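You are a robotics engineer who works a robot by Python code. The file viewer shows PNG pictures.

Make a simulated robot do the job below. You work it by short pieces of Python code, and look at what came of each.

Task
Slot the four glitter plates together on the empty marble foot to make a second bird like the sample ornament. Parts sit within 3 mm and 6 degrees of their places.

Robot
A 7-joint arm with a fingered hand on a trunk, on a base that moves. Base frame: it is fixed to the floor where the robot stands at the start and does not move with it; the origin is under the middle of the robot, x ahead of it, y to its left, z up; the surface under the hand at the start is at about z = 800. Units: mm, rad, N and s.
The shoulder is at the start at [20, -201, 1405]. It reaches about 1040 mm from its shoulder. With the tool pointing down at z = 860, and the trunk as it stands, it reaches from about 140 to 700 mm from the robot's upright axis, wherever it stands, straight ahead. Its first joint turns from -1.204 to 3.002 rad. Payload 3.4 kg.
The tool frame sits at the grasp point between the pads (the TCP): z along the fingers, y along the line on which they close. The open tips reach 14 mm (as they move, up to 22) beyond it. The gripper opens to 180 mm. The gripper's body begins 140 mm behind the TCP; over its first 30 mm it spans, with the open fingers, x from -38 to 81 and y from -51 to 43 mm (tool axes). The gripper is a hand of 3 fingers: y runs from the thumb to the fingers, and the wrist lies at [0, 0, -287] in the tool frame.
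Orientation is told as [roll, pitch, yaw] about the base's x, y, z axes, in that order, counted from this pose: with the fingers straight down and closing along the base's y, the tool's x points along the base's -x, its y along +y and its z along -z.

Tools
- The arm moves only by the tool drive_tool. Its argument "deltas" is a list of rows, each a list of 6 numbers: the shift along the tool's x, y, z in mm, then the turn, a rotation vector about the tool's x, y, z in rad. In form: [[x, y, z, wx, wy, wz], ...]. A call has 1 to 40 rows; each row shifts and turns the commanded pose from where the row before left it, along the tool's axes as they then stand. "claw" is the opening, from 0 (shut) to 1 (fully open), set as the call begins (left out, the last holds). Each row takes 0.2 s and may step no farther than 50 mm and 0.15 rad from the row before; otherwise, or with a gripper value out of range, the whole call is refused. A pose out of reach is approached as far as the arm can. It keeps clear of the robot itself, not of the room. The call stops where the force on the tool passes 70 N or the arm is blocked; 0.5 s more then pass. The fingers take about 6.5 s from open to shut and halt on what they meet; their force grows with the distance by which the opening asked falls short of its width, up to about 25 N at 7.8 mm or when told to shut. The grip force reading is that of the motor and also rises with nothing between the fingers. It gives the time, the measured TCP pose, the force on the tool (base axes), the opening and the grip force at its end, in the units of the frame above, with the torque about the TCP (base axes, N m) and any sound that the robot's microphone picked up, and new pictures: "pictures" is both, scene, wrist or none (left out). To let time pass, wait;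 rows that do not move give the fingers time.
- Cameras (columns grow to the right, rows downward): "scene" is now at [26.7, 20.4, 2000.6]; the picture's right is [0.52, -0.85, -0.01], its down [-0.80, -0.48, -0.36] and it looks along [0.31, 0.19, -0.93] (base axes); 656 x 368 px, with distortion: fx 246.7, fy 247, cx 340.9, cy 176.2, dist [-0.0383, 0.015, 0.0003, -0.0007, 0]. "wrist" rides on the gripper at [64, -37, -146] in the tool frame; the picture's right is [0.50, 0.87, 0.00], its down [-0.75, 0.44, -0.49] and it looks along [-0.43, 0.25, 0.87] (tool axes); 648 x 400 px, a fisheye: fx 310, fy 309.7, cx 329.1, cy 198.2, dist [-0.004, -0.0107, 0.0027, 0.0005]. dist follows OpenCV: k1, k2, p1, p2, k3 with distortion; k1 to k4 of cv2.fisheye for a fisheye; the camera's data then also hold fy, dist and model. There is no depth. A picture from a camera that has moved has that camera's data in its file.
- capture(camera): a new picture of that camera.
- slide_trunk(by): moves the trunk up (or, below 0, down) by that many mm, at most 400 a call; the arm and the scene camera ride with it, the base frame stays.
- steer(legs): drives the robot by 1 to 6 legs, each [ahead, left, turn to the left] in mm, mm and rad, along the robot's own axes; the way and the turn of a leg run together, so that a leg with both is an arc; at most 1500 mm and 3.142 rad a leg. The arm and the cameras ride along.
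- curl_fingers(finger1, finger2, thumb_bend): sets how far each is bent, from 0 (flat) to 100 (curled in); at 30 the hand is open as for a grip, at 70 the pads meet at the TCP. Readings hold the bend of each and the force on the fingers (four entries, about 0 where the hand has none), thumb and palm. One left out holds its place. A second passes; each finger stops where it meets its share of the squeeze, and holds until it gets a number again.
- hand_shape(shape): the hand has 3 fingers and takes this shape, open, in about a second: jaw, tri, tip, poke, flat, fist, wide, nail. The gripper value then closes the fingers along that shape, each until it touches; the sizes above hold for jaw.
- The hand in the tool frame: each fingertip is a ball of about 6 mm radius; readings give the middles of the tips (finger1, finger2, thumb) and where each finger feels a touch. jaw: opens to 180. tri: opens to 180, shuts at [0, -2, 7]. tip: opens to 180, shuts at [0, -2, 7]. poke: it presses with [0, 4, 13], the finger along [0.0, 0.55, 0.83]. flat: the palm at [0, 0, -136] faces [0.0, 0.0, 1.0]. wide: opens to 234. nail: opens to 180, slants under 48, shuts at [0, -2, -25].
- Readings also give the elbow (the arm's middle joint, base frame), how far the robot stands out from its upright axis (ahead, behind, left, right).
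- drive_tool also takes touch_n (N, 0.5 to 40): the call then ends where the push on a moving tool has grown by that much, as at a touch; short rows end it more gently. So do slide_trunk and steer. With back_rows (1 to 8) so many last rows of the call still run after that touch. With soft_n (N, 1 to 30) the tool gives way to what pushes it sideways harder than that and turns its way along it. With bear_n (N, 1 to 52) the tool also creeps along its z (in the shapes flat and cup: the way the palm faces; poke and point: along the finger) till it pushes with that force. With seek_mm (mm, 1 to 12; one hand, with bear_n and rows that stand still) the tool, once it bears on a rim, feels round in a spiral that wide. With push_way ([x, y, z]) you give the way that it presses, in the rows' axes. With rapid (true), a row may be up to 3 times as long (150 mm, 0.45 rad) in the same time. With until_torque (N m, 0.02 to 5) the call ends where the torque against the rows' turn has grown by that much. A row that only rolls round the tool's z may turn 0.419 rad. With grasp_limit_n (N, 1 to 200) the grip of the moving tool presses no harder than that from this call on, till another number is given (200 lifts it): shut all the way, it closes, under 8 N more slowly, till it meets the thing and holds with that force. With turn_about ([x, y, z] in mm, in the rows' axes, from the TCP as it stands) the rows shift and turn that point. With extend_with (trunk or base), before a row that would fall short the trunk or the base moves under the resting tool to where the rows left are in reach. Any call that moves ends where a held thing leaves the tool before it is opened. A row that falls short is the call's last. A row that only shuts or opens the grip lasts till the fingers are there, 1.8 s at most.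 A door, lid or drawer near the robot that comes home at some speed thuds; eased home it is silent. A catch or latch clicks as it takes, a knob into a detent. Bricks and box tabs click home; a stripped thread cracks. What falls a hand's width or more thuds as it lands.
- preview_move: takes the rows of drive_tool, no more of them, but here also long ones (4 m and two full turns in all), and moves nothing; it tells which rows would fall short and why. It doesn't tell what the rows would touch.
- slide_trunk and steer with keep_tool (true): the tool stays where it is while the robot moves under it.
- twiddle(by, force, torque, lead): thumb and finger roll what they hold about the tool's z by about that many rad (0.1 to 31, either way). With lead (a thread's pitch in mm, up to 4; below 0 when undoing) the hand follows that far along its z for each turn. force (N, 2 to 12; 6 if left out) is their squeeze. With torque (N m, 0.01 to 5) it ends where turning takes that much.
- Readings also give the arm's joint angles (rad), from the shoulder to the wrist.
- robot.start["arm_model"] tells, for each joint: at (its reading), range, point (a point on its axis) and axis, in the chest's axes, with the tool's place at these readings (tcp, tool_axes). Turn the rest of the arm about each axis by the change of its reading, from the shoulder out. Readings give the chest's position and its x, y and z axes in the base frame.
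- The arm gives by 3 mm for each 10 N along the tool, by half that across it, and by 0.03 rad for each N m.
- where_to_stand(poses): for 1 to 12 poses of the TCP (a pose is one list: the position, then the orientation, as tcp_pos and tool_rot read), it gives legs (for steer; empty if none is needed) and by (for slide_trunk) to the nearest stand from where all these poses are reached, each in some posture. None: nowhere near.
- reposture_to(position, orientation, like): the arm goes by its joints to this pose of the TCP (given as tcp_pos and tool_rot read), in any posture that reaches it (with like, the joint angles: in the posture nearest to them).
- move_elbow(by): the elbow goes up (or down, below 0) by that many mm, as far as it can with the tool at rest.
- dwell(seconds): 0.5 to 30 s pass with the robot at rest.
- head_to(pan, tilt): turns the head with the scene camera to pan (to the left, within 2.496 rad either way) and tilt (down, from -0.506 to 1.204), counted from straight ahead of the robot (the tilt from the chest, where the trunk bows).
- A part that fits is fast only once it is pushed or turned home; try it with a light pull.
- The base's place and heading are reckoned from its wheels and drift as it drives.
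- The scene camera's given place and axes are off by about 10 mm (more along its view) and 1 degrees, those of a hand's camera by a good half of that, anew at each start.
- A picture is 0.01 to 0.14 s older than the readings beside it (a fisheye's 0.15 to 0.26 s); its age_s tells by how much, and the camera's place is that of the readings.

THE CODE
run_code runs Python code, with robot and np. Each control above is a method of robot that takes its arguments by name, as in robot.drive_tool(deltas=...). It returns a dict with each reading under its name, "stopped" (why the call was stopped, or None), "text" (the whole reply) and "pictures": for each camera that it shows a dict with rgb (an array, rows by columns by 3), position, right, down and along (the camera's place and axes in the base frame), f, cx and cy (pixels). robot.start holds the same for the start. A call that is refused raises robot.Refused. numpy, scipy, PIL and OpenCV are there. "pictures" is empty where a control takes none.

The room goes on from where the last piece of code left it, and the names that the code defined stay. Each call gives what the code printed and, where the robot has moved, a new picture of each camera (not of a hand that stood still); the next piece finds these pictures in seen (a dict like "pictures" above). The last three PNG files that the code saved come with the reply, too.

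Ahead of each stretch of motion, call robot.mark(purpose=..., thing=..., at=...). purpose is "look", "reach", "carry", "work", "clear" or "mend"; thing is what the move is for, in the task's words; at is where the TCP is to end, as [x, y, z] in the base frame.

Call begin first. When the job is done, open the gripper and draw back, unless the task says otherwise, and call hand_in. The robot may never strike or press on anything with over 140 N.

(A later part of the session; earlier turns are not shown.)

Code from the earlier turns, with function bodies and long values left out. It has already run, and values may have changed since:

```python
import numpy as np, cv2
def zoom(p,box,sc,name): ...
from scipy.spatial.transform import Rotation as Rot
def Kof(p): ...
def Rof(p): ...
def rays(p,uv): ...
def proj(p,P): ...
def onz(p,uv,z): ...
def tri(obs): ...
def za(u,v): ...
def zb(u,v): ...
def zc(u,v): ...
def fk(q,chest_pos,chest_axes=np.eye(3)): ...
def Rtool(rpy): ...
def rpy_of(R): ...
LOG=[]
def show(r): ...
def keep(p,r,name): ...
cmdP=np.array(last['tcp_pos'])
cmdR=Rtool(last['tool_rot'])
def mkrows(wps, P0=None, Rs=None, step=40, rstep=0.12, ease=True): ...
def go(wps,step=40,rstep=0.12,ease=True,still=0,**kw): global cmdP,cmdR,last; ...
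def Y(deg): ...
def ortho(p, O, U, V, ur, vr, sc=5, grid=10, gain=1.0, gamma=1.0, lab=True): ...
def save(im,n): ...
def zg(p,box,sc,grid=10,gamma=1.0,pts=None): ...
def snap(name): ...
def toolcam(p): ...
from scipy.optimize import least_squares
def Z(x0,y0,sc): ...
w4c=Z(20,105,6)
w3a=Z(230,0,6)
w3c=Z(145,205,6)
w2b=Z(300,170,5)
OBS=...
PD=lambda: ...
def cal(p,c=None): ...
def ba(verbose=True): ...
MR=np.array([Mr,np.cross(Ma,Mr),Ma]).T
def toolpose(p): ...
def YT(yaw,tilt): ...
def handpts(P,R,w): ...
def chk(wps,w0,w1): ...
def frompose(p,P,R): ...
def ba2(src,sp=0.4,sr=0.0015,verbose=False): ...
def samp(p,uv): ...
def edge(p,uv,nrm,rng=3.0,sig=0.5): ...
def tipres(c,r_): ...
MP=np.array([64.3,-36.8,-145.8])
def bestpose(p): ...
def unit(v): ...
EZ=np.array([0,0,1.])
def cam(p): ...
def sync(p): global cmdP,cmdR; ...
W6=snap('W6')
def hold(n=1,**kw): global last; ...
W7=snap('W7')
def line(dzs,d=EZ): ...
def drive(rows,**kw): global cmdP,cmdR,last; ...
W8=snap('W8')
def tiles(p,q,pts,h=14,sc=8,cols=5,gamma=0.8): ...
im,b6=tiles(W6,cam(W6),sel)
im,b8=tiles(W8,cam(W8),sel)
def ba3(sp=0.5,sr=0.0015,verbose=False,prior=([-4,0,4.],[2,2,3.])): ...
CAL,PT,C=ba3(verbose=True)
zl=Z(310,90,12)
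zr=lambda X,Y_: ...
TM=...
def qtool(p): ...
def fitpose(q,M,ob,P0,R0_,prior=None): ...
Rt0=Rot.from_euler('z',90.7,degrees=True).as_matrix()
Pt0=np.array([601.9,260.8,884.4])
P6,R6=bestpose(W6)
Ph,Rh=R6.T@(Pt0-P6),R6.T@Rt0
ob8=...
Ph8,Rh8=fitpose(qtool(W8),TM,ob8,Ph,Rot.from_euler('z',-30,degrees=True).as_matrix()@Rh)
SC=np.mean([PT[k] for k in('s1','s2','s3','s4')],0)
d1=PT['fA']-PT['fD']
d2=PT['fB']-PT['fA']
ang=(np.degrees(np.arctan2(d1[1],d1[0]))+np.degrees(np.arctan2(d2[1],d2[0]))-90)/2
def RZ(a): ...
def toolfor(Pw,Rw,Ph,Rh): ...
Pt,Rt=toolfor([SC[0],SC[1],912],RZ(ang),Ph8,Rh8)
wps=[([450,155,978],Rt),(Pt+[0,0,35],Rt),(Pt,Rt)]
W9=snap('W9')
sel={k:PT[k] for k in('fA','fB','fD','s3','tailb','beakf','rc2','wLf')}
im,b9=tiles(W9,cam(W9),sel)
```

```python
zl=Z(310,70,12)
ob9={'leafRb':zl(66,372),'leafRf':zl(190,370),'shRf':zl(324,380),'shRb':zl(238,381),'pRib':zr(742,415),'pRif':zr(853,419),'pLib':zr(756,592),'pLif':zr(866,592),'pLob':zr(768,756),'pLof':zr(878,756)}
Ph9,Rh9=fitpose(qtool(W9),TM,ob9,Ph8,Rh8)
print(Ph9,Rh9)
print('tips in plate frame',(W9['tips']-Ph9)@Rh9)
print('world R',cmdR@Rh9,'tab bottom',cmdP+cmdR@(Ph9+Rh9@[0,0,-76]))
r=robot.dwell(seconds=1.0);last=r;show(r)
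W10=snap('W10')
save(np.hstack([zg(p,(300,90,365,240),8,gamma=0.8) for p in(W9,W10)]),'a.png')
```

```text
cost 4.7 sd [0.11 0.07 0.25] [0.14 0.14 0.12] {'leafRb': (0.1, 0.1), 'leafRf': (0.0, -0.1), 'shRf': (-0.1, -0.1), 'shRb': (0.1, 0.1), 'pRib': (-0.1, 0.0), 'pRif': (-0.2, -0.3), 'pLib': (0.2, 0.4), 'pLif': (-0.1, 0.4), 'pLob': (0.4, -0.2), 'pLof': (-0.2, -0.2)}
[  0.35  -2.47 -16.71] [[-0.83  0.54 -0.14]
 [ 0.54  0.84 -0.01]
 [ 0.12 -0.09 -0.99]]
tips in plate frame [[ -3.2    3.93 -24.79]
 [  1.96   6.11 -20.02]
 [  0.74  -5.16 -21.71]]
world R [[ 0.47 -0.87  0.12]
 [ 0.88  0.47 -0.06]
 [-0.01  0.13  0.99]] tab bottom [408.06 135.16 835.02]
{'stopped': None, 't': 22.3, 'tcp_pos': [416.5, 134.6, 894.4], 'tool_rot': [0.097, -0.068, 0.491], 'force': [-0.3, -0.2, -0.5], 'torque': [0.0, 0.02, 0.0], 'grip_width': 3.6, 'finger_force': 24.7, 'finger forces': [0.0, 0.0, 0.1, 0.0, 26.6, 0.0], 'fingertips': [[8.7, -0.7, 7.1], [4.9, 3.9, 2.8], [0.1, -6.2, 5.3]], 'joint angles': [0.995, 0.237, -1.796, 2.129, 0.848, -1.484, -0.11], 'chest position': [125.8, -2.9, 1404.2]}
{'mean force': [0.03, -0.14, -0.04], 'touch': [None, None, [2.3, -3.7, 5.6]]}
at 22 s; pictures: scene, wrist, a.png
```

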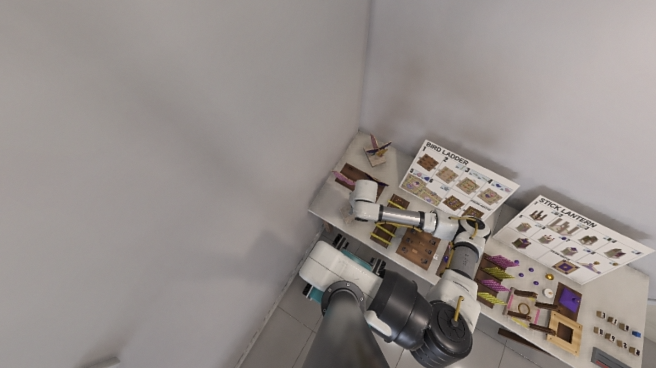

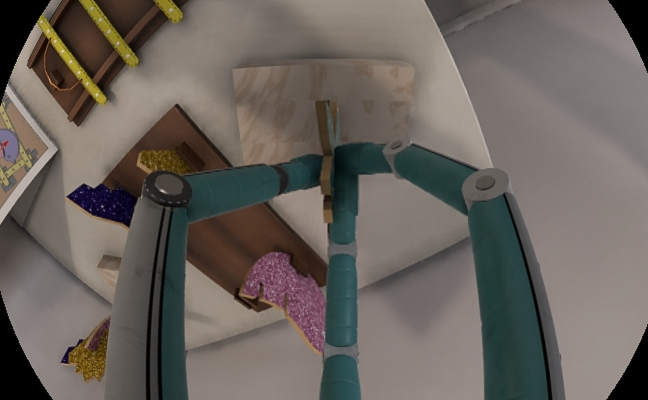

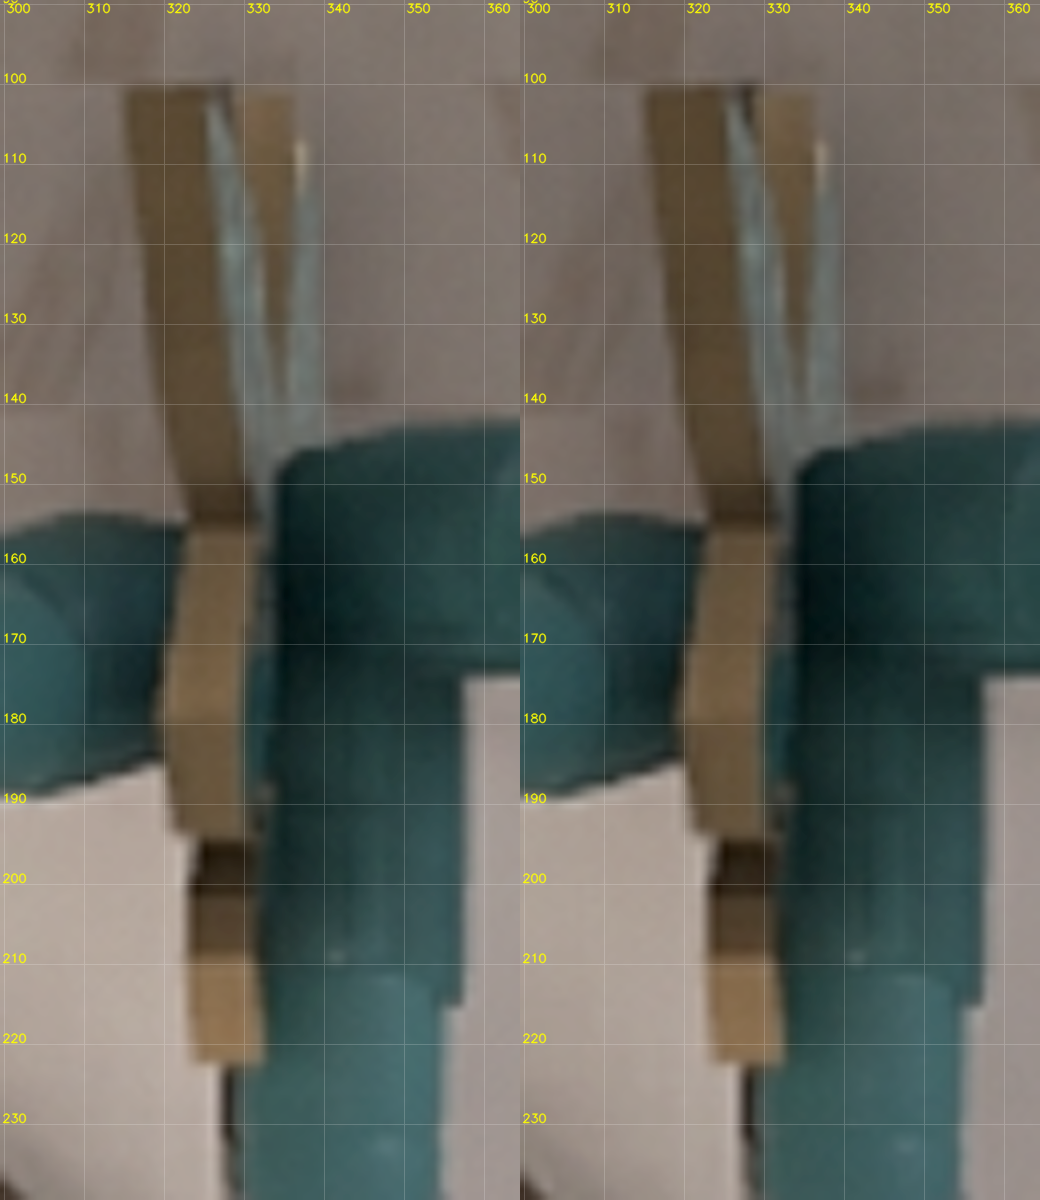

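```python
OBS['fC']={'W3':w3a(824,73),'W9':b9(784,325)}; OBS['fD']['W9']=b9(560,95); OBS['tailb']['W9']=b9(1000,119); OBS['s3']['W9']=b9(783,103)
CAL,PT,C=ba3()
def truepose(q):
    R=Rof(q)@Rot.from_rotvec(-CAL[3:]).as_matrix(); P=q['position']-R@CAL[:3]
    Rt_=R@MR.T; return P-Rt_@MP,Rt_
def foot():
    global SC,ang
    SC=np.mean([PT[k] for k in('s1','s2','s3','s4','fA','fB','fC','fD')],0)
    d1=PT['fA']-PT['fD']+PT['fB']-PT['fC'];d2=PT['fB']-PT['fA']+PT['fC']-PT['fD']
    ang=(np.degrees(np.arctan2(d1[1],d1[0]))+np.degrees(np.arctan2(d2[1],d2[0]))-90)/2;print('foot',SC,ang,PT['fC'])
foot()
Ph9,Rh9=fitpose(qtool(W9),TM,ob9,Ph8,Rh8)
cmdP,cmdR=truepose(C['W9']);print(cmdP)
Pt,Rt=toolfor([SC[0],SC[1],904],RZ(ang),Ph9,Rh9);print(Pt,np.degrees(rpy_of(Rt)))
robot.mark(purpose='carry',thing='teal glitter plate',at=[float(x) for x in Pt])
r=go([(Pt,Rt)],step=4,rstep=0.04)
W11=snap('W11'); print(bestpose(W11)[0])
save(np.hstack([zg(W11,(310,70,360,150),12,gamma=0.8),zg(W11,(310,160,360,240),12,gamma=0.8)]),'a.png')
sel={k:PT[k] for k in('fA','fB','fC','fD','s3','tailb','beakf','rc2','wLf','wRf')}
im,b11=tiles(W11,cam(W11),sel);save(im,'b.png')
```

```text
cost 105.5 cal [-4.79  0.8   7.44] [-0.39  0.12  0.27] sd [0.76 0.8  3.13]
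  W2 [0.09 0.   0.49] [ 0.09 -0.04  0.08]
  W3 [ 0.   -0.89  0.78] [-0.05  0.02  0.1 ]
  W4 [-0.41  0.3   0.35] [ 0.06 -0.    0.12]
  W5 [ 0.32  0.57 -0.  ] [-0.03  0.12 -0.18]
  W6 [ 0.49 -0.14 -0.24] [-0.01 -0.04 -0.08]
  W8 [-0.71 -0.65 -1.64] [ 0.02 -0.12 -0.16]
  W9 [ 0.13  0.69 -0.31] [-0.01  0.02  0.06]
foot [415.46 131.98 822.09] 57.82537730811781 [342.84 130.04 821.9 ]
cost 4.7 sd [0.1  0.07 0.25] [0.14 0.14 0.12] {'leafRb': (0.1, 0.1), 'leafRf': (0.0, -0.1), 'shRf': (-0.1, -0.1), 'shRb': (0.1, 0.1), 'pRib': (-0.1, 0.0), 'pRif': (-0.2, -0.3), 'pLib': (0.2, 0.4), 'pLif': (-0.1, 0.4), 'pLob': (0.4, -0.2), 'pLof': (-0.2, -0.2)}
[416.45 135.84 893.74]
[416.51 134.56 889.7 ] [-0.5  -8.34 24.71]
{'stopped': None, 't': 23.9, 'tcp_pos': [418.1, 134.2, 888.7], 'tool_rot': [-0.003, -0.149, 0.432], 'force': [0.5, 0.9, 0.2], 'torque': [0.04, -0.01, -0.02], 'grip_width': 3.6, 'finger_force': 25.0, 'finger forces': [0.1, 0.0, 0.0, 0.0, 26.6, 0.0], 'fingertips': [[8.7, -0.7, 7.1], [4.9, 3.9, 2.8], [0.1, -6.2, 5.3]], 'joint angles': [0.977, 0.18, -1.862, 2.131, 0.719, -1.592, 0.033], 'chest position': [125.6, -2.8, 1404.2]}
{'touch': [None, None, [1.8, -4.2, 4.7]], "joints allow a turn about the tool's z of": [3.665, -3.84]}
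[417.57 134.27 889.37]
at 24 s; pictures: scene, wrist, a.png, b.png
```

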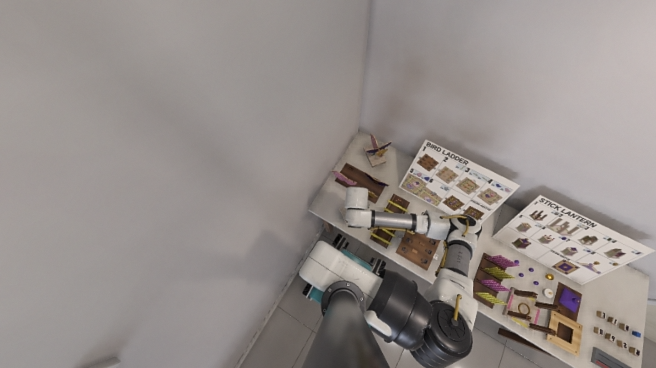

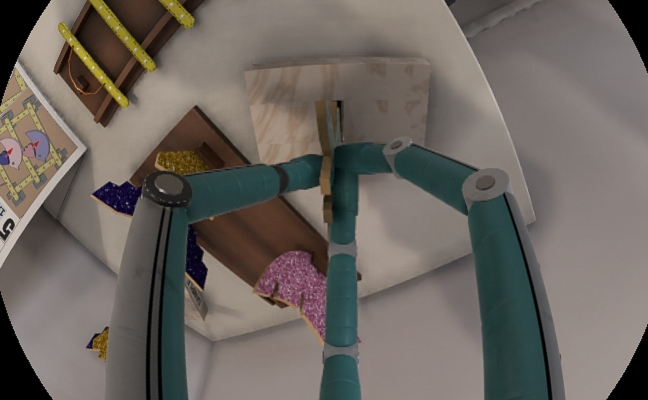

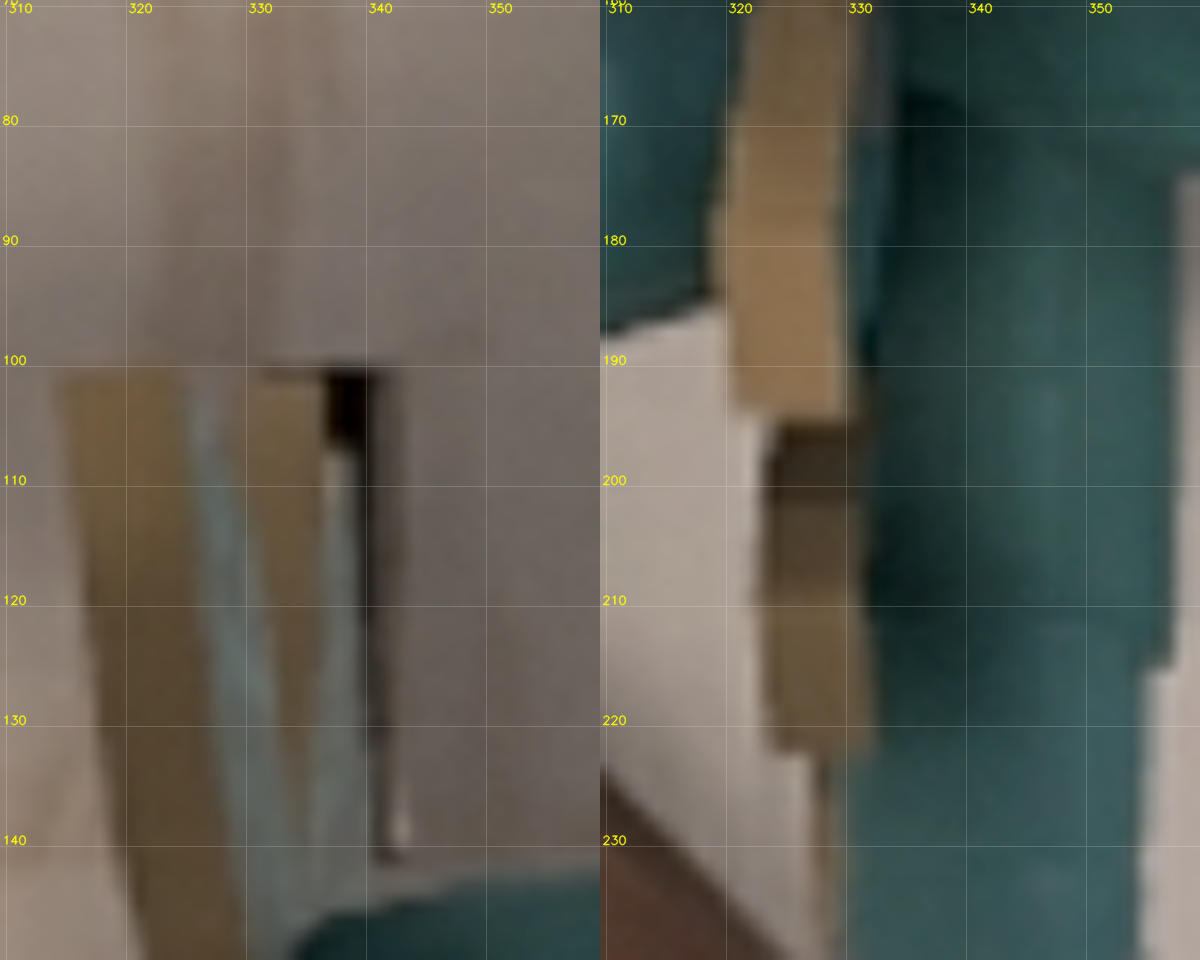

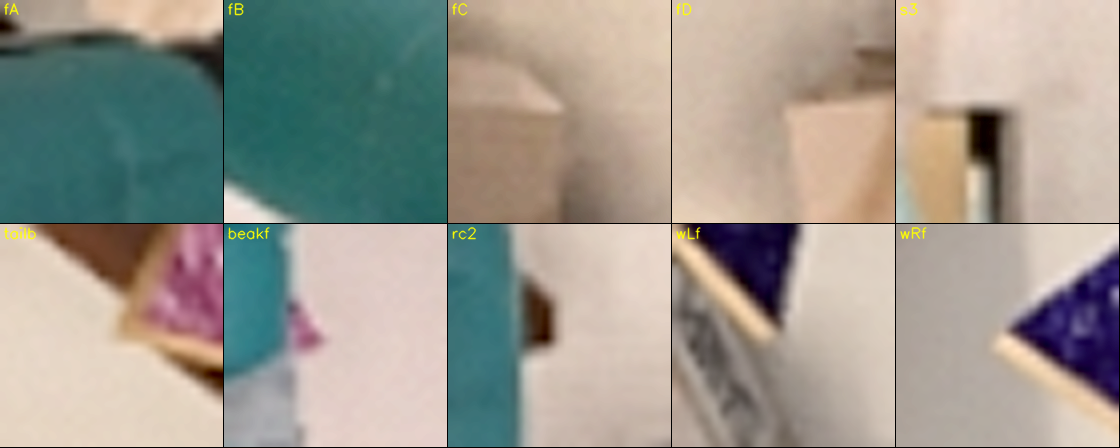

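```python
for k,v in {'fC':(565,111),'fD':(786,107),'tailb':(114,339),'beakf':(328,341),'wLf':(783,334),'wRf':(1003,331)}.items(): OBS[k]['W11']=b11(*v)
OBS['s3']['W11']=zl(403,367);OBS['s4']['W11']=zl(257,366);OBS['s2']['W11']=zl(416,865)
CAL,PT,C=ba3();foot()
ob11={'leafRb':zl(57,371),'leafRf':zl(185,369),'shRf':zl(324,380),'shRb':zl(238,381),'pRib':zr(735,415),'pRif':zr(849,419),'pLib':zr(754,592),'pLif':zr(864,592),'pLob':zr(768,755),'pLof':zr(878,756)}
Ph11,Rh11=fitpose(qtool(W11),TM,ob11,Ph9,Rh9)
cmdP,cmdR=truepose(C['W11']);print(cmdP)
Pw,Rw=cmdP+cmdR@Ph11,cmdR@Rh11
print('rel rot deg',np.degrees(Rot.from_matrix(RZ(ang).T@Rw).as_rotvec()),'tab bottom in slot frame',RZ(ang).T@(Pw+Rw@[0,0,-76]-SC))
for a in(-15,-14,-13,15): print(a,proj(C['W11'],[Pw+Rw@[a,2,h] for h in(-60,-72,-76)]).ravel())
```

```text
cost 116.0 cal [-4.93  0.95  8.55] [-0.38  0.16  0.25] sd [0.74 0.77 2.83]
  W11 [ 0.16  0.35 -0.15] [0.02 0.02 0.11]
  W2 [ 0.08 -0.06  0.52] [ 0.09 -0.04  0.06]
  W3 [-0.07 -1.03  0.89] [-0.06  0.02  0.08]
  W4 [-0.4   0.25  0.37] [ 0.05 -0.01  0.09]
  W5 [ 0.31  0.52 -0.02] [-0.03  0.13 -0.2 ]
  W6 [ 0.48 -0.15 -0.21] [-0.01 -0.04 -0.1 ]
  W8 [-0.71 -0.62 -1.68] [ 0.02 -0.12 -0.18]
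  W9 [ 0.06  0.47 -0.25] [-0.01  0.01  0.05]
foot [415.37 132.05 821.18] 57.843401722013354 [342.82 130.04 821.1 ]
cost 4.8 sd [0.11 0.07 0.25] [0.14 0.14 0.12] {'leafRb': (0.2, 0.1), 'leafRf': (-0.2, -0.2), 'shRf': (-0.1, -0.1), 'shRb': (0.1, 0.1), 'pRib': (0.2, 0.0), 'pRif': (-0.1, -0.4), 'pLib': (0.1, 0.4), 'pLif': (-0.2, 0.4), 'pLob': (0.3, -0.1), 'pLof': (-0.3, -0.2)}
[417.73 134.62 889.22]
rel rot deg [ 0.39 -0.39  0.38] tab bottom in slot frame [ 1.38 -0.67  5.3 ]
-15 [337.39 114.08 338.43 107.31 338.75 105.22]
-14 [337.48 115.62 338.52 108.77 338.83 106.66]
-13 [337.57 117.15 338.6  110.23 338.92 108.1 ]
15 [339.86 157.51 340.73 148.88 341.   146.2 ]
at 24 s; pictures: none, as the robot has not moved
```

```python
def rowsW(ds): return [[float(x) for x in cmdR.T@np.array(d,float)]+[0,0,0] for d in ds]
corr=RZ(ang)@[-1.3,0.6,0]
robot.mark(purpose='work',thing='teal glitter plate',at=[float(x) for x in cmdP+corr-[0,0,21.5]])
r=drive(rowsW([corr+[0,0,-1]]+[[0,0,-2]]*4+[[0,0,-3]]*3+[[0,0,-2]]*3),touch_n=5)
W12=snap('W12'); print(bestpose(W12)[0])
save(np.hstack([zg(p,(295,80,375,240),7,gamma=0.8) for p in(W11,W12)]),'a.png')
```

```text
{'stopped': None, 't': 26.4, 'tcp_pos': [418.3, 132.4, 866.1], 'tool_rot': [-0.003, -0.149, 0.432], 'force': [-0.6, 0.1, 2.3], 'torque': [-0.01, 0.02, -0.03], 'grip_width': 3.7, 'finger_force': 25.2, 'finger forces': [0.0, 0.0, 0.0, 0.1, 26.4, 0.0], 'fingertips': [[8.7, -0.7, 7.1], [4.9, 3.9, 2.8], [0.1, -6.2, 5.3]], 'joint angles': [0.951, 0.183, -1.892, 2.086, 0.681, -1.55, 0.019], 'chest position': [125.5, -2.5, 1404.2]}
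{'touch': [None, None, [2.1, -3.8, 5.8]], "joints allow a turn about the tool's z of": [3.665, -3.665]}
[418.03 133.18 866.  ]
at 26 s; pictures: scene, wrist, a.png
```

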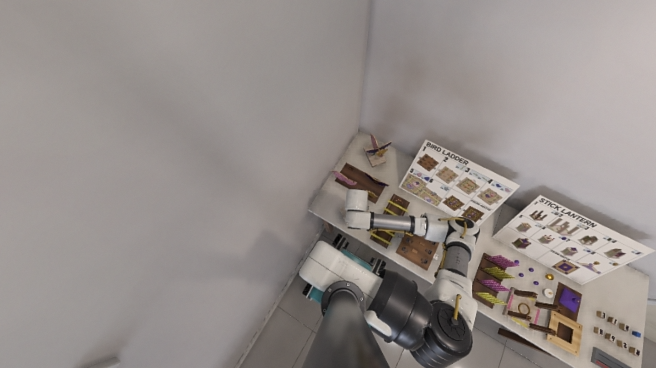

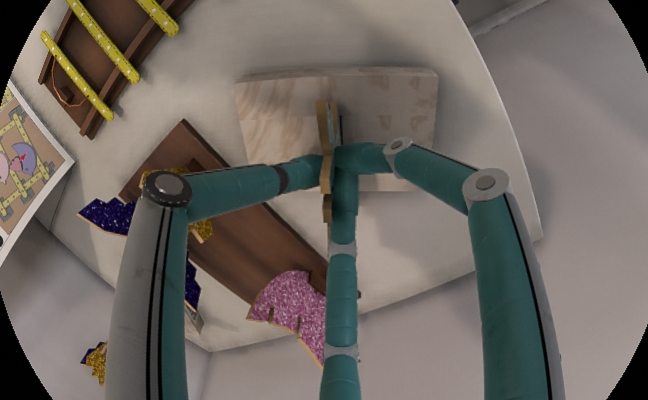

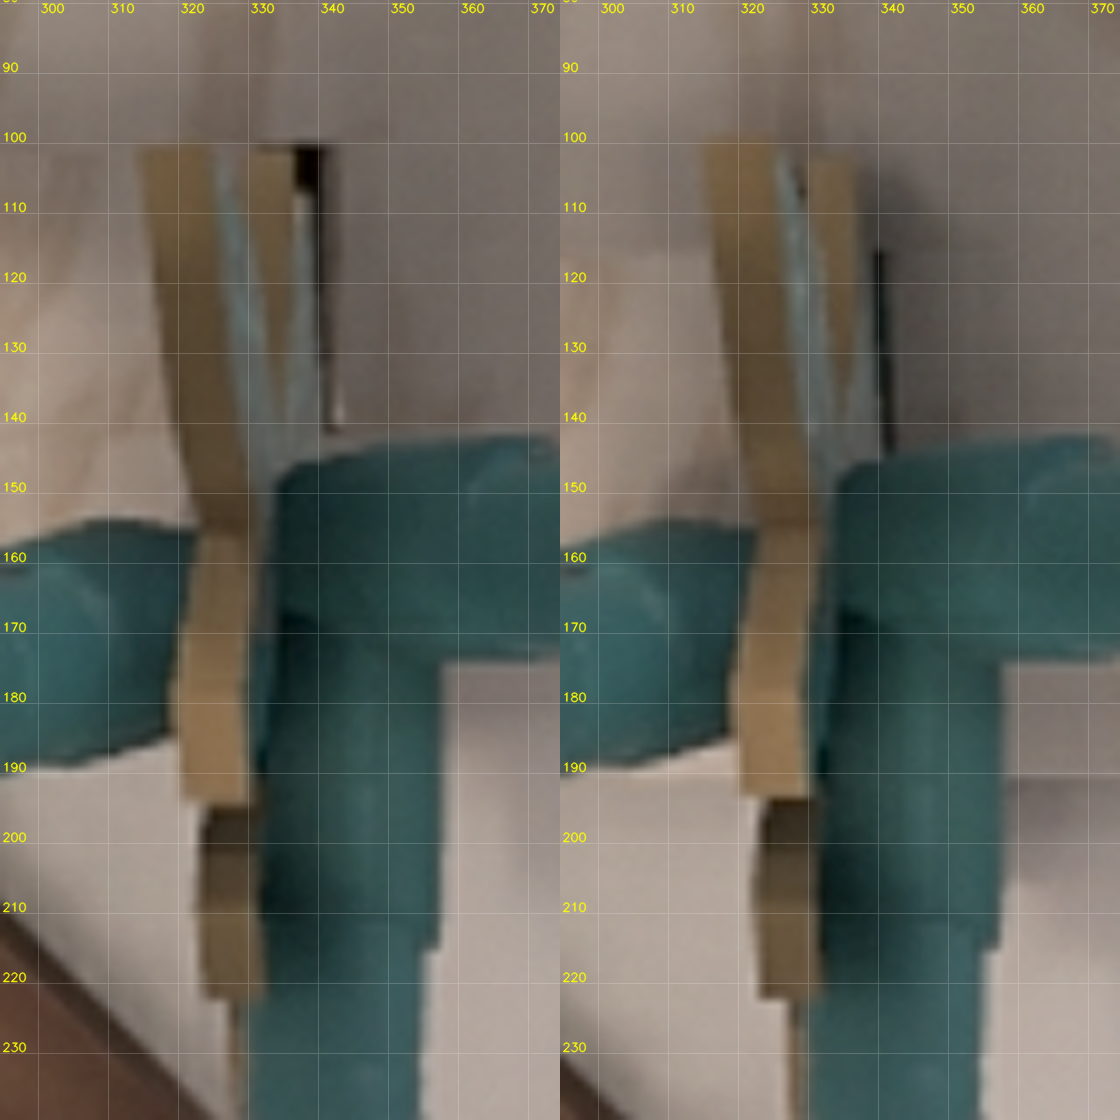

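```python
r=drive(rowsW([[0,0,-1]]*6),touch_n=10)
W13=snap('W13'); print(bestpose(W13)[0]); print(r['text'][:300])
save(np.hstack([zg(p,(295,80,375,240),7,gamma=0.8) for p in(W12,W13)]),'a.png')
```

```text
{'stopped': None, 't': 27.9, 'tcp_pos': [416.5, 132.4, 865.3], 'tool_rot': [-0.001, -0.153, 0.432], 'force': [0.0, 0.6, 10.8], 'torque': [0.02, -0.02, 0.04], 'grip_width': 4.1, 'finger_force': 24.6, 'finger forces': [38.8, 0.1, 0.1, 0.0, 27.6, 0.0], 'fingertips': [[8.7, -0.7, 7.1], [6.4, 4.3, 3.5], [0.2, -6.6, 4.5]], 'joint angles': [0.948, 0.183, -1.894, 2.08, 0.674, -1.545, 0.017], 'chest position': [124.5, -2.9, 1403.0]}
{'touch': [[8.7, -0.5, 6.3], None, [1.7, -3.9, 5.3]], "joints allow a turn about the tool's z of": [3.665, -3.665]}
[416.68 133.84 865.08]
t: 27.9
tcp_pos: [416.5, 132.4, 865.3]
tool_rot: [-0.001, -0.153, 0.432]
force: [0.0, 0.6, 10.8]
torque: [0.02, -0.02, 0.04]
grip_width: 4.1
finger_force: 24.6
shape: jaw
bend: [69.0, 73.0, 69.0]
finger forces: [38.8, 0.1, 0.1, 0.0, 27.6, 0.0]
fingertips: [[8.7, -0.7, 7.1], [6.4, 4.3, 3.5], [0.2, -6
at 28 s; pictures: scene, wrist, a.png
```

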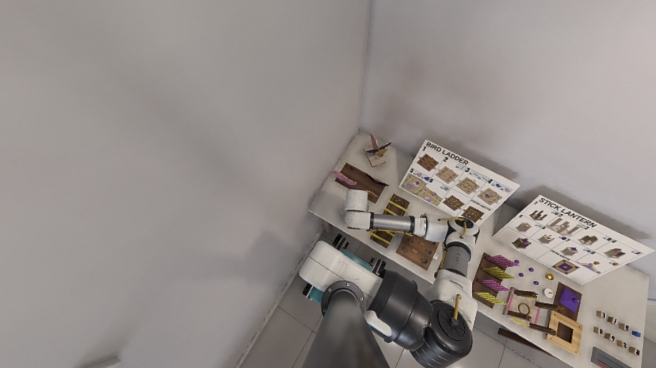

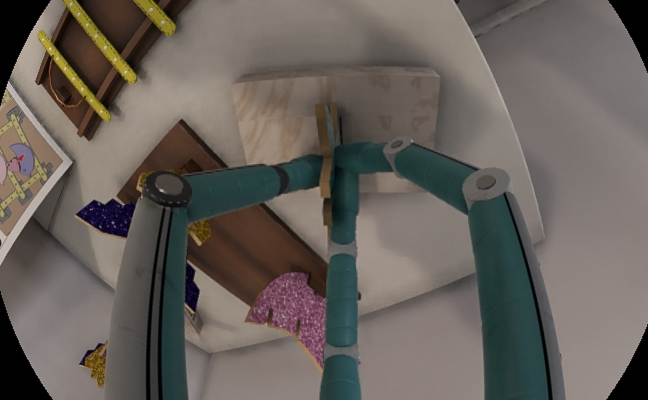

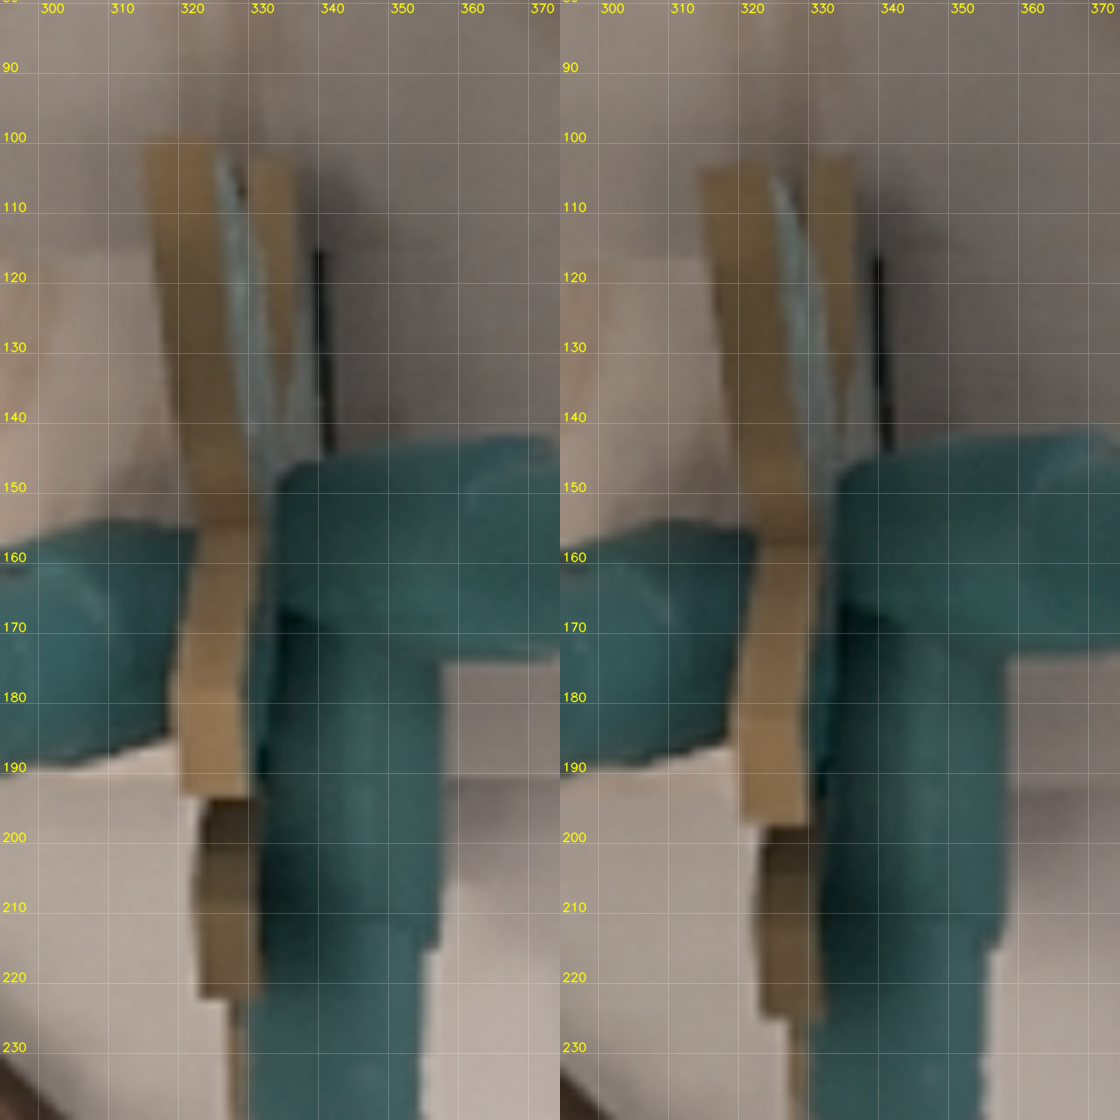

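```python
print('sample leaf',tri([(C['W3'],w3c(757,873)),(C['W4'],w4c(806,670)),(C['W2'],w2b(415,858))]),PT['leafRf'],PT['sfB'],PT['sfC'])
z13=lambda X,Y_:Z(295,80,7)(X-560,Y_)
ob13={'leafRb':z13(697,166),'leafRf':z13(770,163),'shRf':z13(857,154),'shRb':z13(808,155),'pRib':z13(742,825),'pRif':z13(808,826),'pLob':z13(759,1021),'pLof':z13(824,1020)}
Ph13,Rh13=fitpose(qtool(W13),TM,ob13,Ph9,Rh9);P,R=bestpose(W13);print(P+R@Ph13,np.degrees(Rot.from_matrix(RZ(ang).T@R@Rh13).as_rotvec()))
r=drive(rowsW([[0,0,2.5]]*3+[[0,0,0]]*3))
W14=snap('W14'); print(bestpose(W14)[0])
save(np.hstack([zg(p,(295,80,375,240),7,gamma=0.8) for p in(W13,W14)]),'a.png')
```

```text
sample leaf (array([700.43, 218.11, 881.5 ]), [array([-0.1,  0.5]), array([ 0.8, -0.1]), array([-0.3, -0.1])]) [599.86 217.25 881.64] [669.74 169.61 822.09] [740.94 265.13 822.88]
cost 1.6 sd [0.1  0.08 0.26] [0.13 0.13 0.13] {'leafRb': (-0.0, -0.0), 'leafRf': (0.0, 0.0), 'shRf': (-0.0, -0.0), 'shRb': (0.0, 0.0), 'pRib': (-0.0, 0.0), 'pRif': (-0.2, -0.1), 'pLob': (0.4, -0.1), 'pLof': (-0.2, 0.2)}
[415.86 131.54 880.22] [0.7  0.16 0.14]
{'stopped': None, 't': 29.2, 'tcp_pos': [417.9, 132.2, 867.1], 'tool_rot': [-0.002, -0.15, 0.43], 'force': [-1.2, -0.7, -1.2], 'torque': [-0.01, 0.02, 0.01], 'grip_width': 3.7, 'finger_force': 25.0, 'finger forces': [38.2, 0.1, 0.0, 0.0, 26.2, 0.1], 'fingertips': [[10.0, -0.2, 7.0], [5.9, 3.3, 3.3], [0.6, -5.7, 5.6]], 'joint angles': [0.951, 0.182, -1.888, 2.086, 0.682, -1.552, 0.017], 'chest position': [124.5, -1.8, 1403.4]}
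{'mean force': [-0.28, 0.38, -0.78], 'touch': [[8.1, 0.2, 6.6], None, [1.8, -3.9, 4.8]], "joints allow a turn about the tool's z of": [3.665, -3.665]}
[417.82 133.06 867.21]
at 29 s; pictures: scene, wrist, a.png
```

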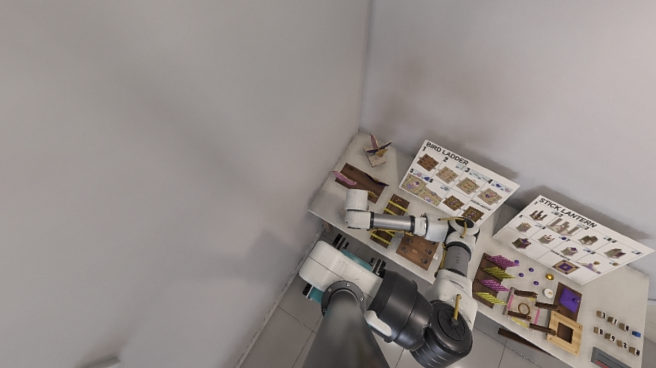

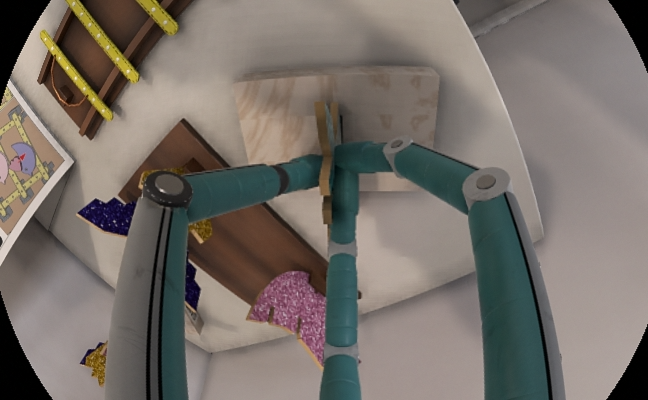

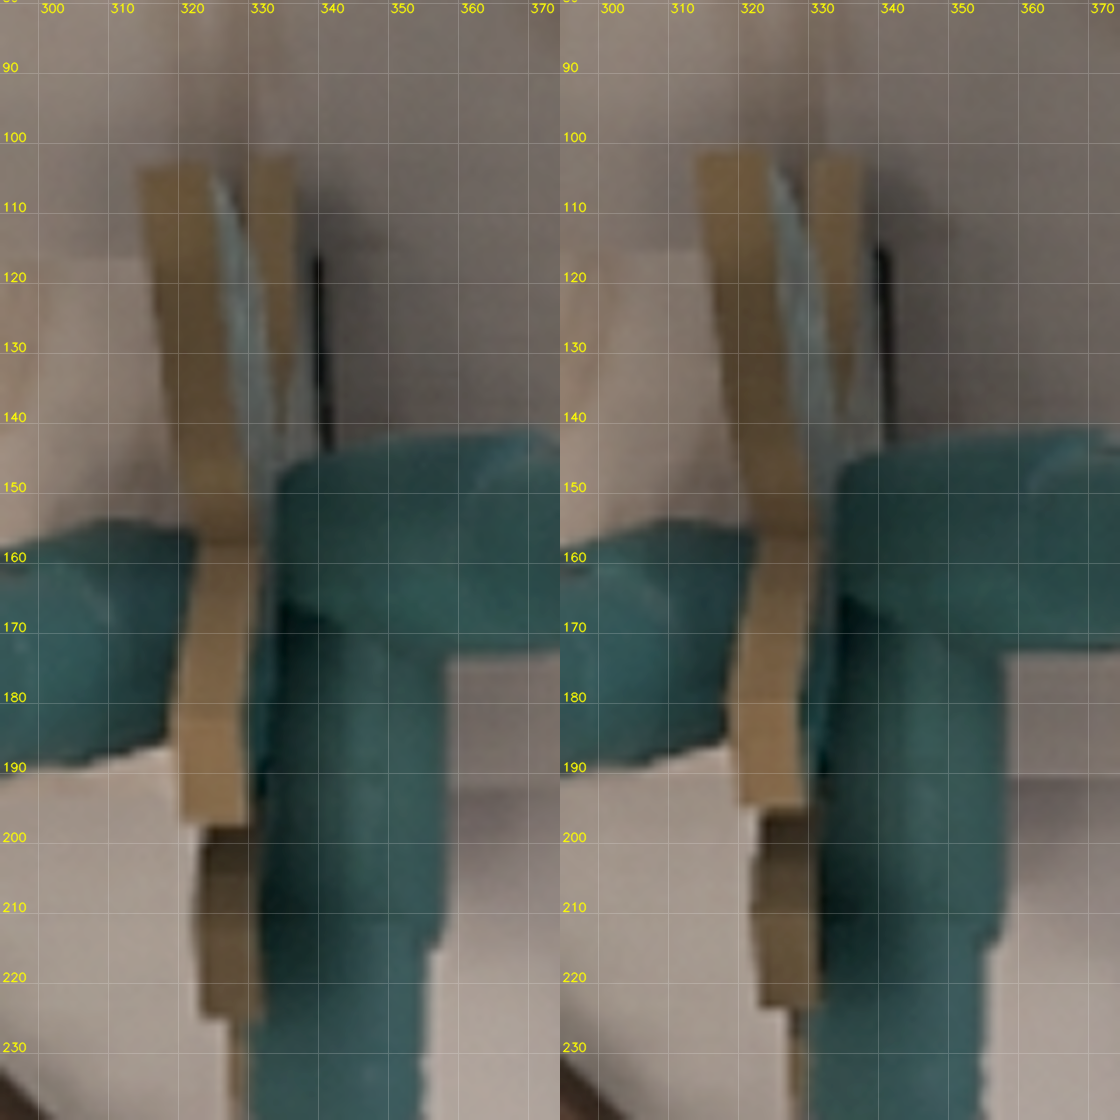

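```python
r=drive(rowsW([[0,0,1.5]]+[[0,0,0]]*3))
W15=snap('W15'); print(bestpose(W15)[0])
save(np.hstack([zg(p,(295,60,375,240),6,gamma=0.8) for p in(W14,W15)]),'a.png')
```

```text
{'stopped': None, 't': 30.1, 'tcp_pos': [416.5, 133.0, 866.9], 'tool_rot': [-0.002, -0.15, 0.43], 'force': [-0.4, 0.8, -0.7], 'torque': [-0.01, -0.03, -0.02], 'grip_width': 3.6, 'finger_force': 24.6, 'finger forces': [38.1, 0.1, 0.0, 0.0, 25.4, 0.0], 'fingertips': [[9.2, 0.6, 7.5], [4.8, 2.9, 3.2], [0.6, -5.7, 5.6]], 'joint angles': [0.951, 0.183, -1.887, 2.091, 0.682, -1.555, 0.019], 'chest position': [124.6, -1.8, 1403.4]}
{'mean force': [-0.13, -0.24, -0.85], 'touch': [[8.0, 0.0, 6.7], None, [1.6, -3.9, 5.3]], "joints allow a turn about the tool's z of": [3.665, -3.665]}
[416.52 132.66 867.37]
at 30 s; pictures: scene, wrist, a.png
```

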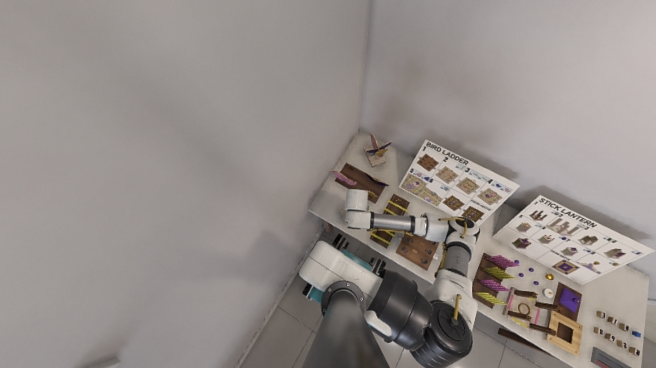

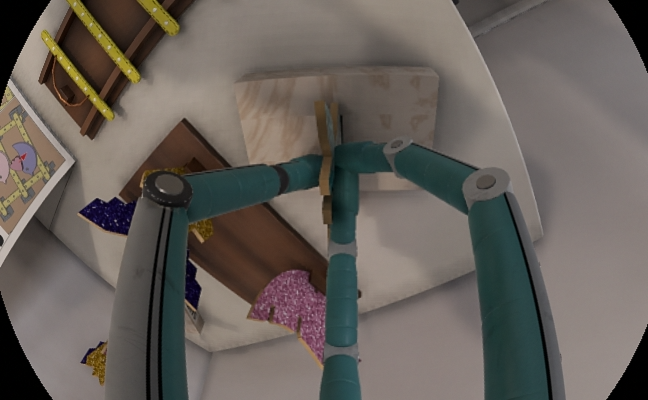

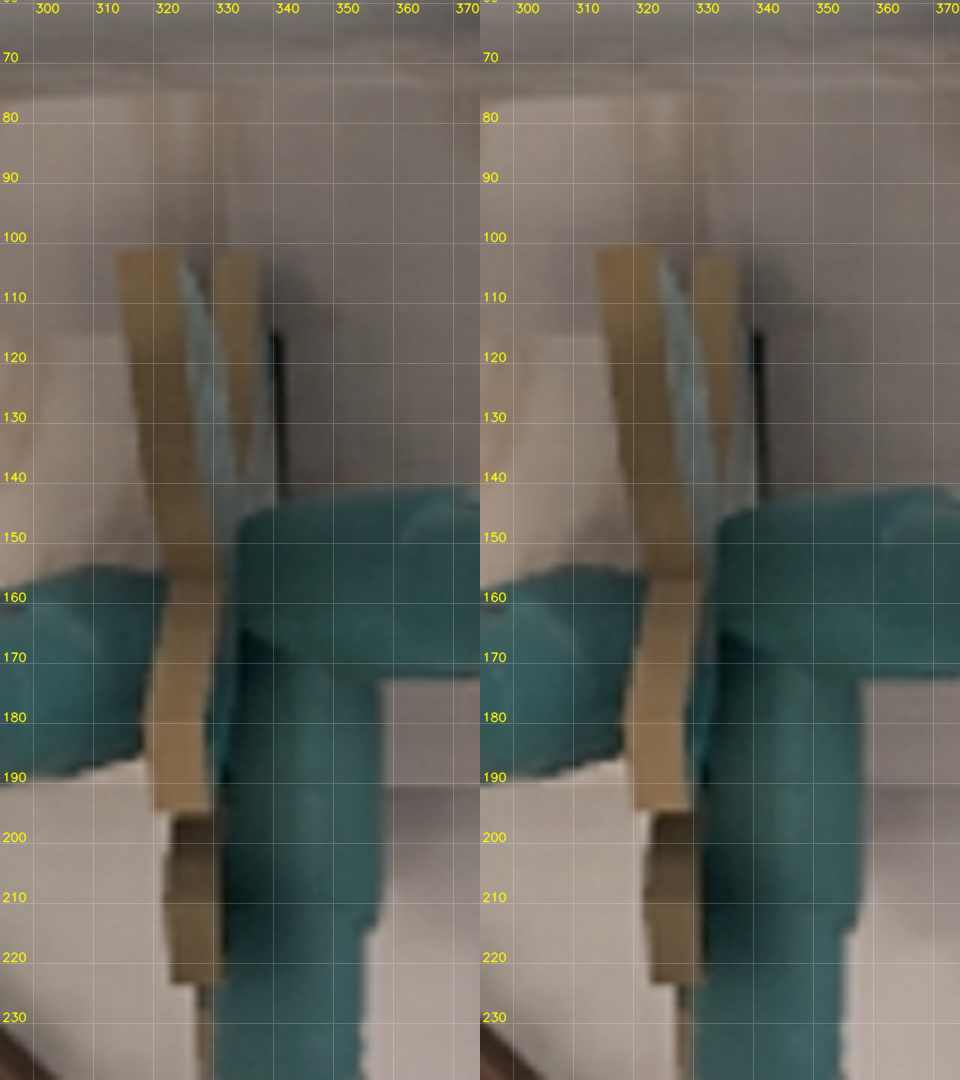

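```python
print([(l['grip_width'],l['bend']) for l in LOG])
r=drive(rowsW([[0,0,-2]]*2+[[0,0,-1.5]]*4+[[0,0,0]]*2+[[0,0,3],[0,0,3]]+[[0,0,0]]*2))
W16=snap('W16'); print(bestpose(W16)[0]); print(r['text'][-400:])
save(np.hstack([zg(p,(295,60,375,240),6,gamma=0.8) for p in(W15,W16)]),'a.png')
```

```text
[(180.2, [30.0, 30.0, 30.0]), (180.2, [30.0, 30.0, 30.0]), (110.3, [46.0, 46.0, 45.0]), (34.6, [62.0, 62.0, 62.0]), (34.6, [62.0, 62.0, 62.0]), (3.2, [71.0, 71.0, 69.0]), (3.2, [69.0, 73.0, 69.0]), (3.6, [69.0, 73.0, 69.0]), (3.6, [69.0, 73.0, 69.0]), (3.7, [69.0, 73.0, 69.0]), (4.1, [69.0, 73.0, 69.0]), (3.7, [69.0, 73.0, 69.0]), (3.6, [69.0, 73.0, 69.0])]
{'stopped': None, 't': 33.0, 'tcp_pos': [417.1, 133.9, 866.3], 'tool_rot': [-0.004, -0.15, 0.43], 'force': [0.2, 0.5, 2.3], 'torque': [0.01, -0.01, -0.07], 'grip_width': 3.2, 'finger_force': 25.3, 'finger forces': [37.7, 0.0, 0.1, 0.0, 25.2, 0.0], 'fingertips': [[9.9, -2.0, 6.9], [5.6, 2.9, 2.7], [-0.3, -6.8, 6.2]], 'joint angles': [0.946, 0.182, -1.89, 2.084, 0.677, -1.552, 0.017], 'chest position': [124.5, -1.7, 1403.4]}
{'mean force': [0.12, 1.06, 1.29], 'touch': [[7.7, -0.7, 5.6], None, [2.3, -3.6, 6.0]], "joints allow a turn about the tool's z of": [3.665, -3.665]}
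[417.05 133.65 865.4 ]
.084, 0.677, -1.552, 0.017]
elbow: [445.3, -239.7, 1169.3]
joints allow a turn about the tool's z of: [3.665, -3.665]
trunk travel left (down, up): [-510.0, 32.0]
robot x, y, heading: [120.2, -1.4, -0.003]
stands out: [414.0, 275.0, 239.0, 319.0]
chest position: [124.5, -1.7, 1403.4]
chest axes: [[1.0, 0.0003, -0.0029], [-0.0003, 1.0, 0.0017], [0.0029, -0.0017, 1.0]]
head pan, tilt: [0.548, 1.201]
at 33 s; pictures: scene, wrist, a.png
```

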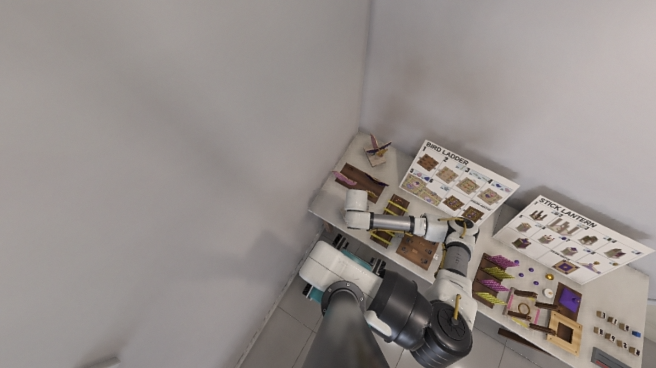

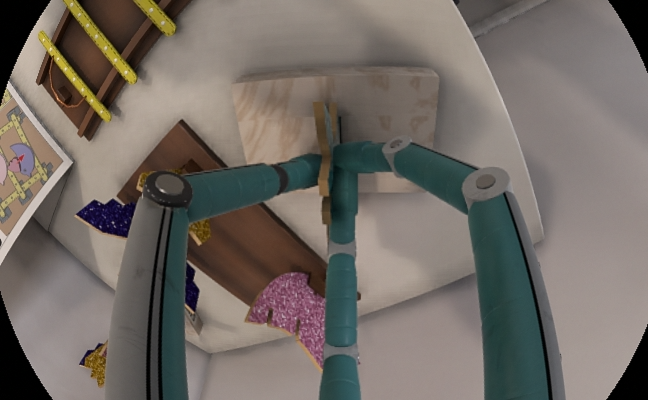

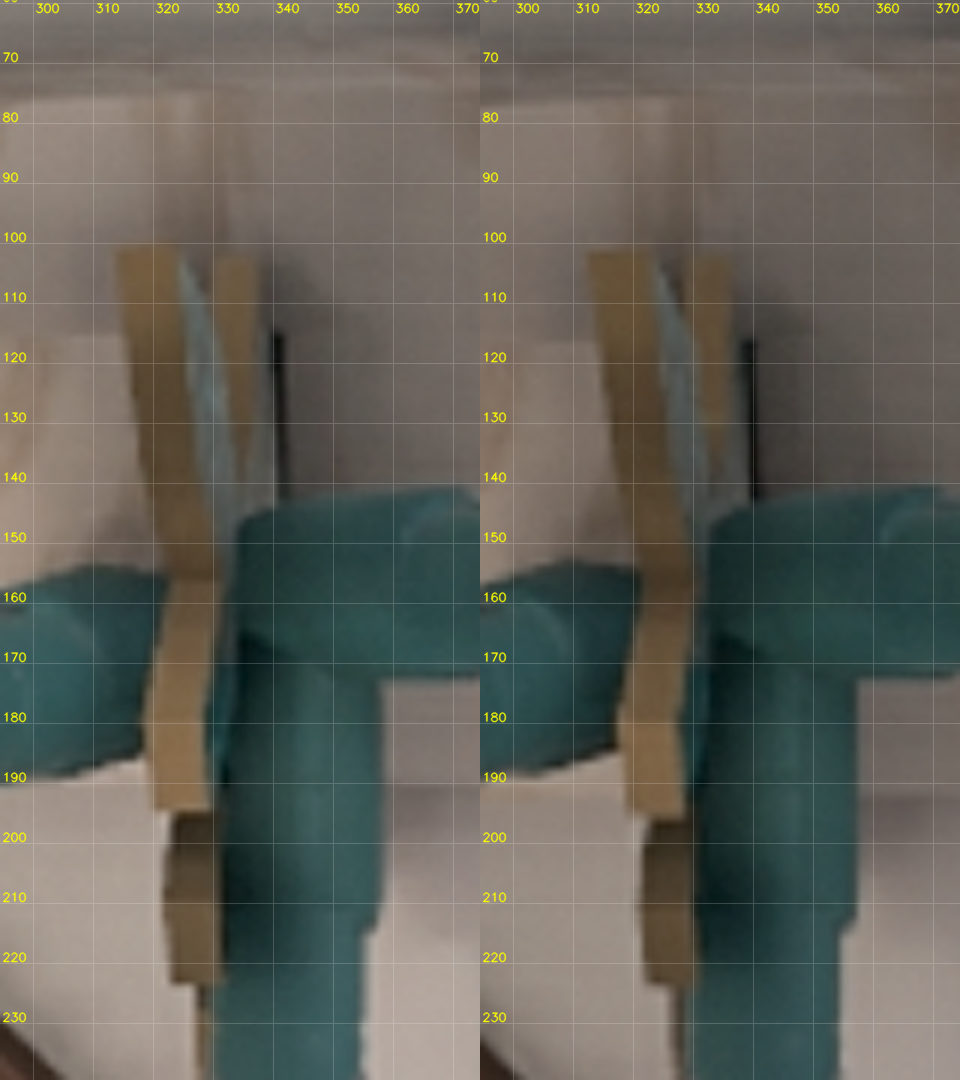

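```python
sync(W16)
bw=RZ(ang)@[0,1,0]; P=cmdP.copy();R=cmdR.copy()
def rowsP(poses):
    rows=[];Pp,Rp=cmdP,cmdR
    for P_,R_ in poses:
        rows.append([float(x) for x in np.r_[Rp.T@(P_-Pp),Rot.from_matrix(Rp.T@R_).as_rotvec()]]);Pp,Rp=P_,R_
    return rows
poses=[(P+bw*d+EZ*z,RZ(a)@R) for d,a,z in[(2,8.3,0),(4,16.6,0),(4.5,24.9,0),(4.5,33,1),(4.5,35,6),(4.5,36,18),(4.5,37,36),(4.5,38,50)]]
robot.mark(purpose='clear',thing='teal glitter plate',at=[float(x) for x in poses[-1][0]])
r=drive(rowsP(poses),claw=0.22)
W17=snap('W17'); print(sync(W17))
Pteal=np.r_[SC[:2],880.8]
TW={k:Pteal+RZ(ang)@v for k,v in TM.items()}
save(zg(W17,(210,30,470,240),5,gamma=0.8,pts=proj(cam(W17),list(TW.values())+[PT[k] for k in('fA','fB','fC','fD')])),'a.png')
```

```text
{'stopped': None, 't': 35.2, 'tcp_pos': [413.7, 134.9, 914.3], 'tool_rot': [-0.006, -0.149, 1.091], 'force': [0.5, -0.9, -0.8], 'torque': [-0.02, 0.05, -0.03], 'grip_width': 38.7, 'finger_force': 0.1, 'finger forces': [0.0, 0.0, 0.0, 0.0, 0.0, 0.0], 'fingertips': [[23.3, 13.4, 6.8], [-22.2, 13.5, 8.0], [0.3, -26.1, 7.6]], 'joint angles': [1.169, 0.204, -1.939, 2.204, 0.855, -1.4, -0.538], 'chest position': [124.9, -2.0, 1403.3]}
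{"joints allow a turn about the tool's z of": [4.538, -3.142]}
(array([413.1 , 135.93, 913.96]), array([-0.3 , -8.48, 62.49]))
at 35 s; pictures: scene, wrist, a.png
```

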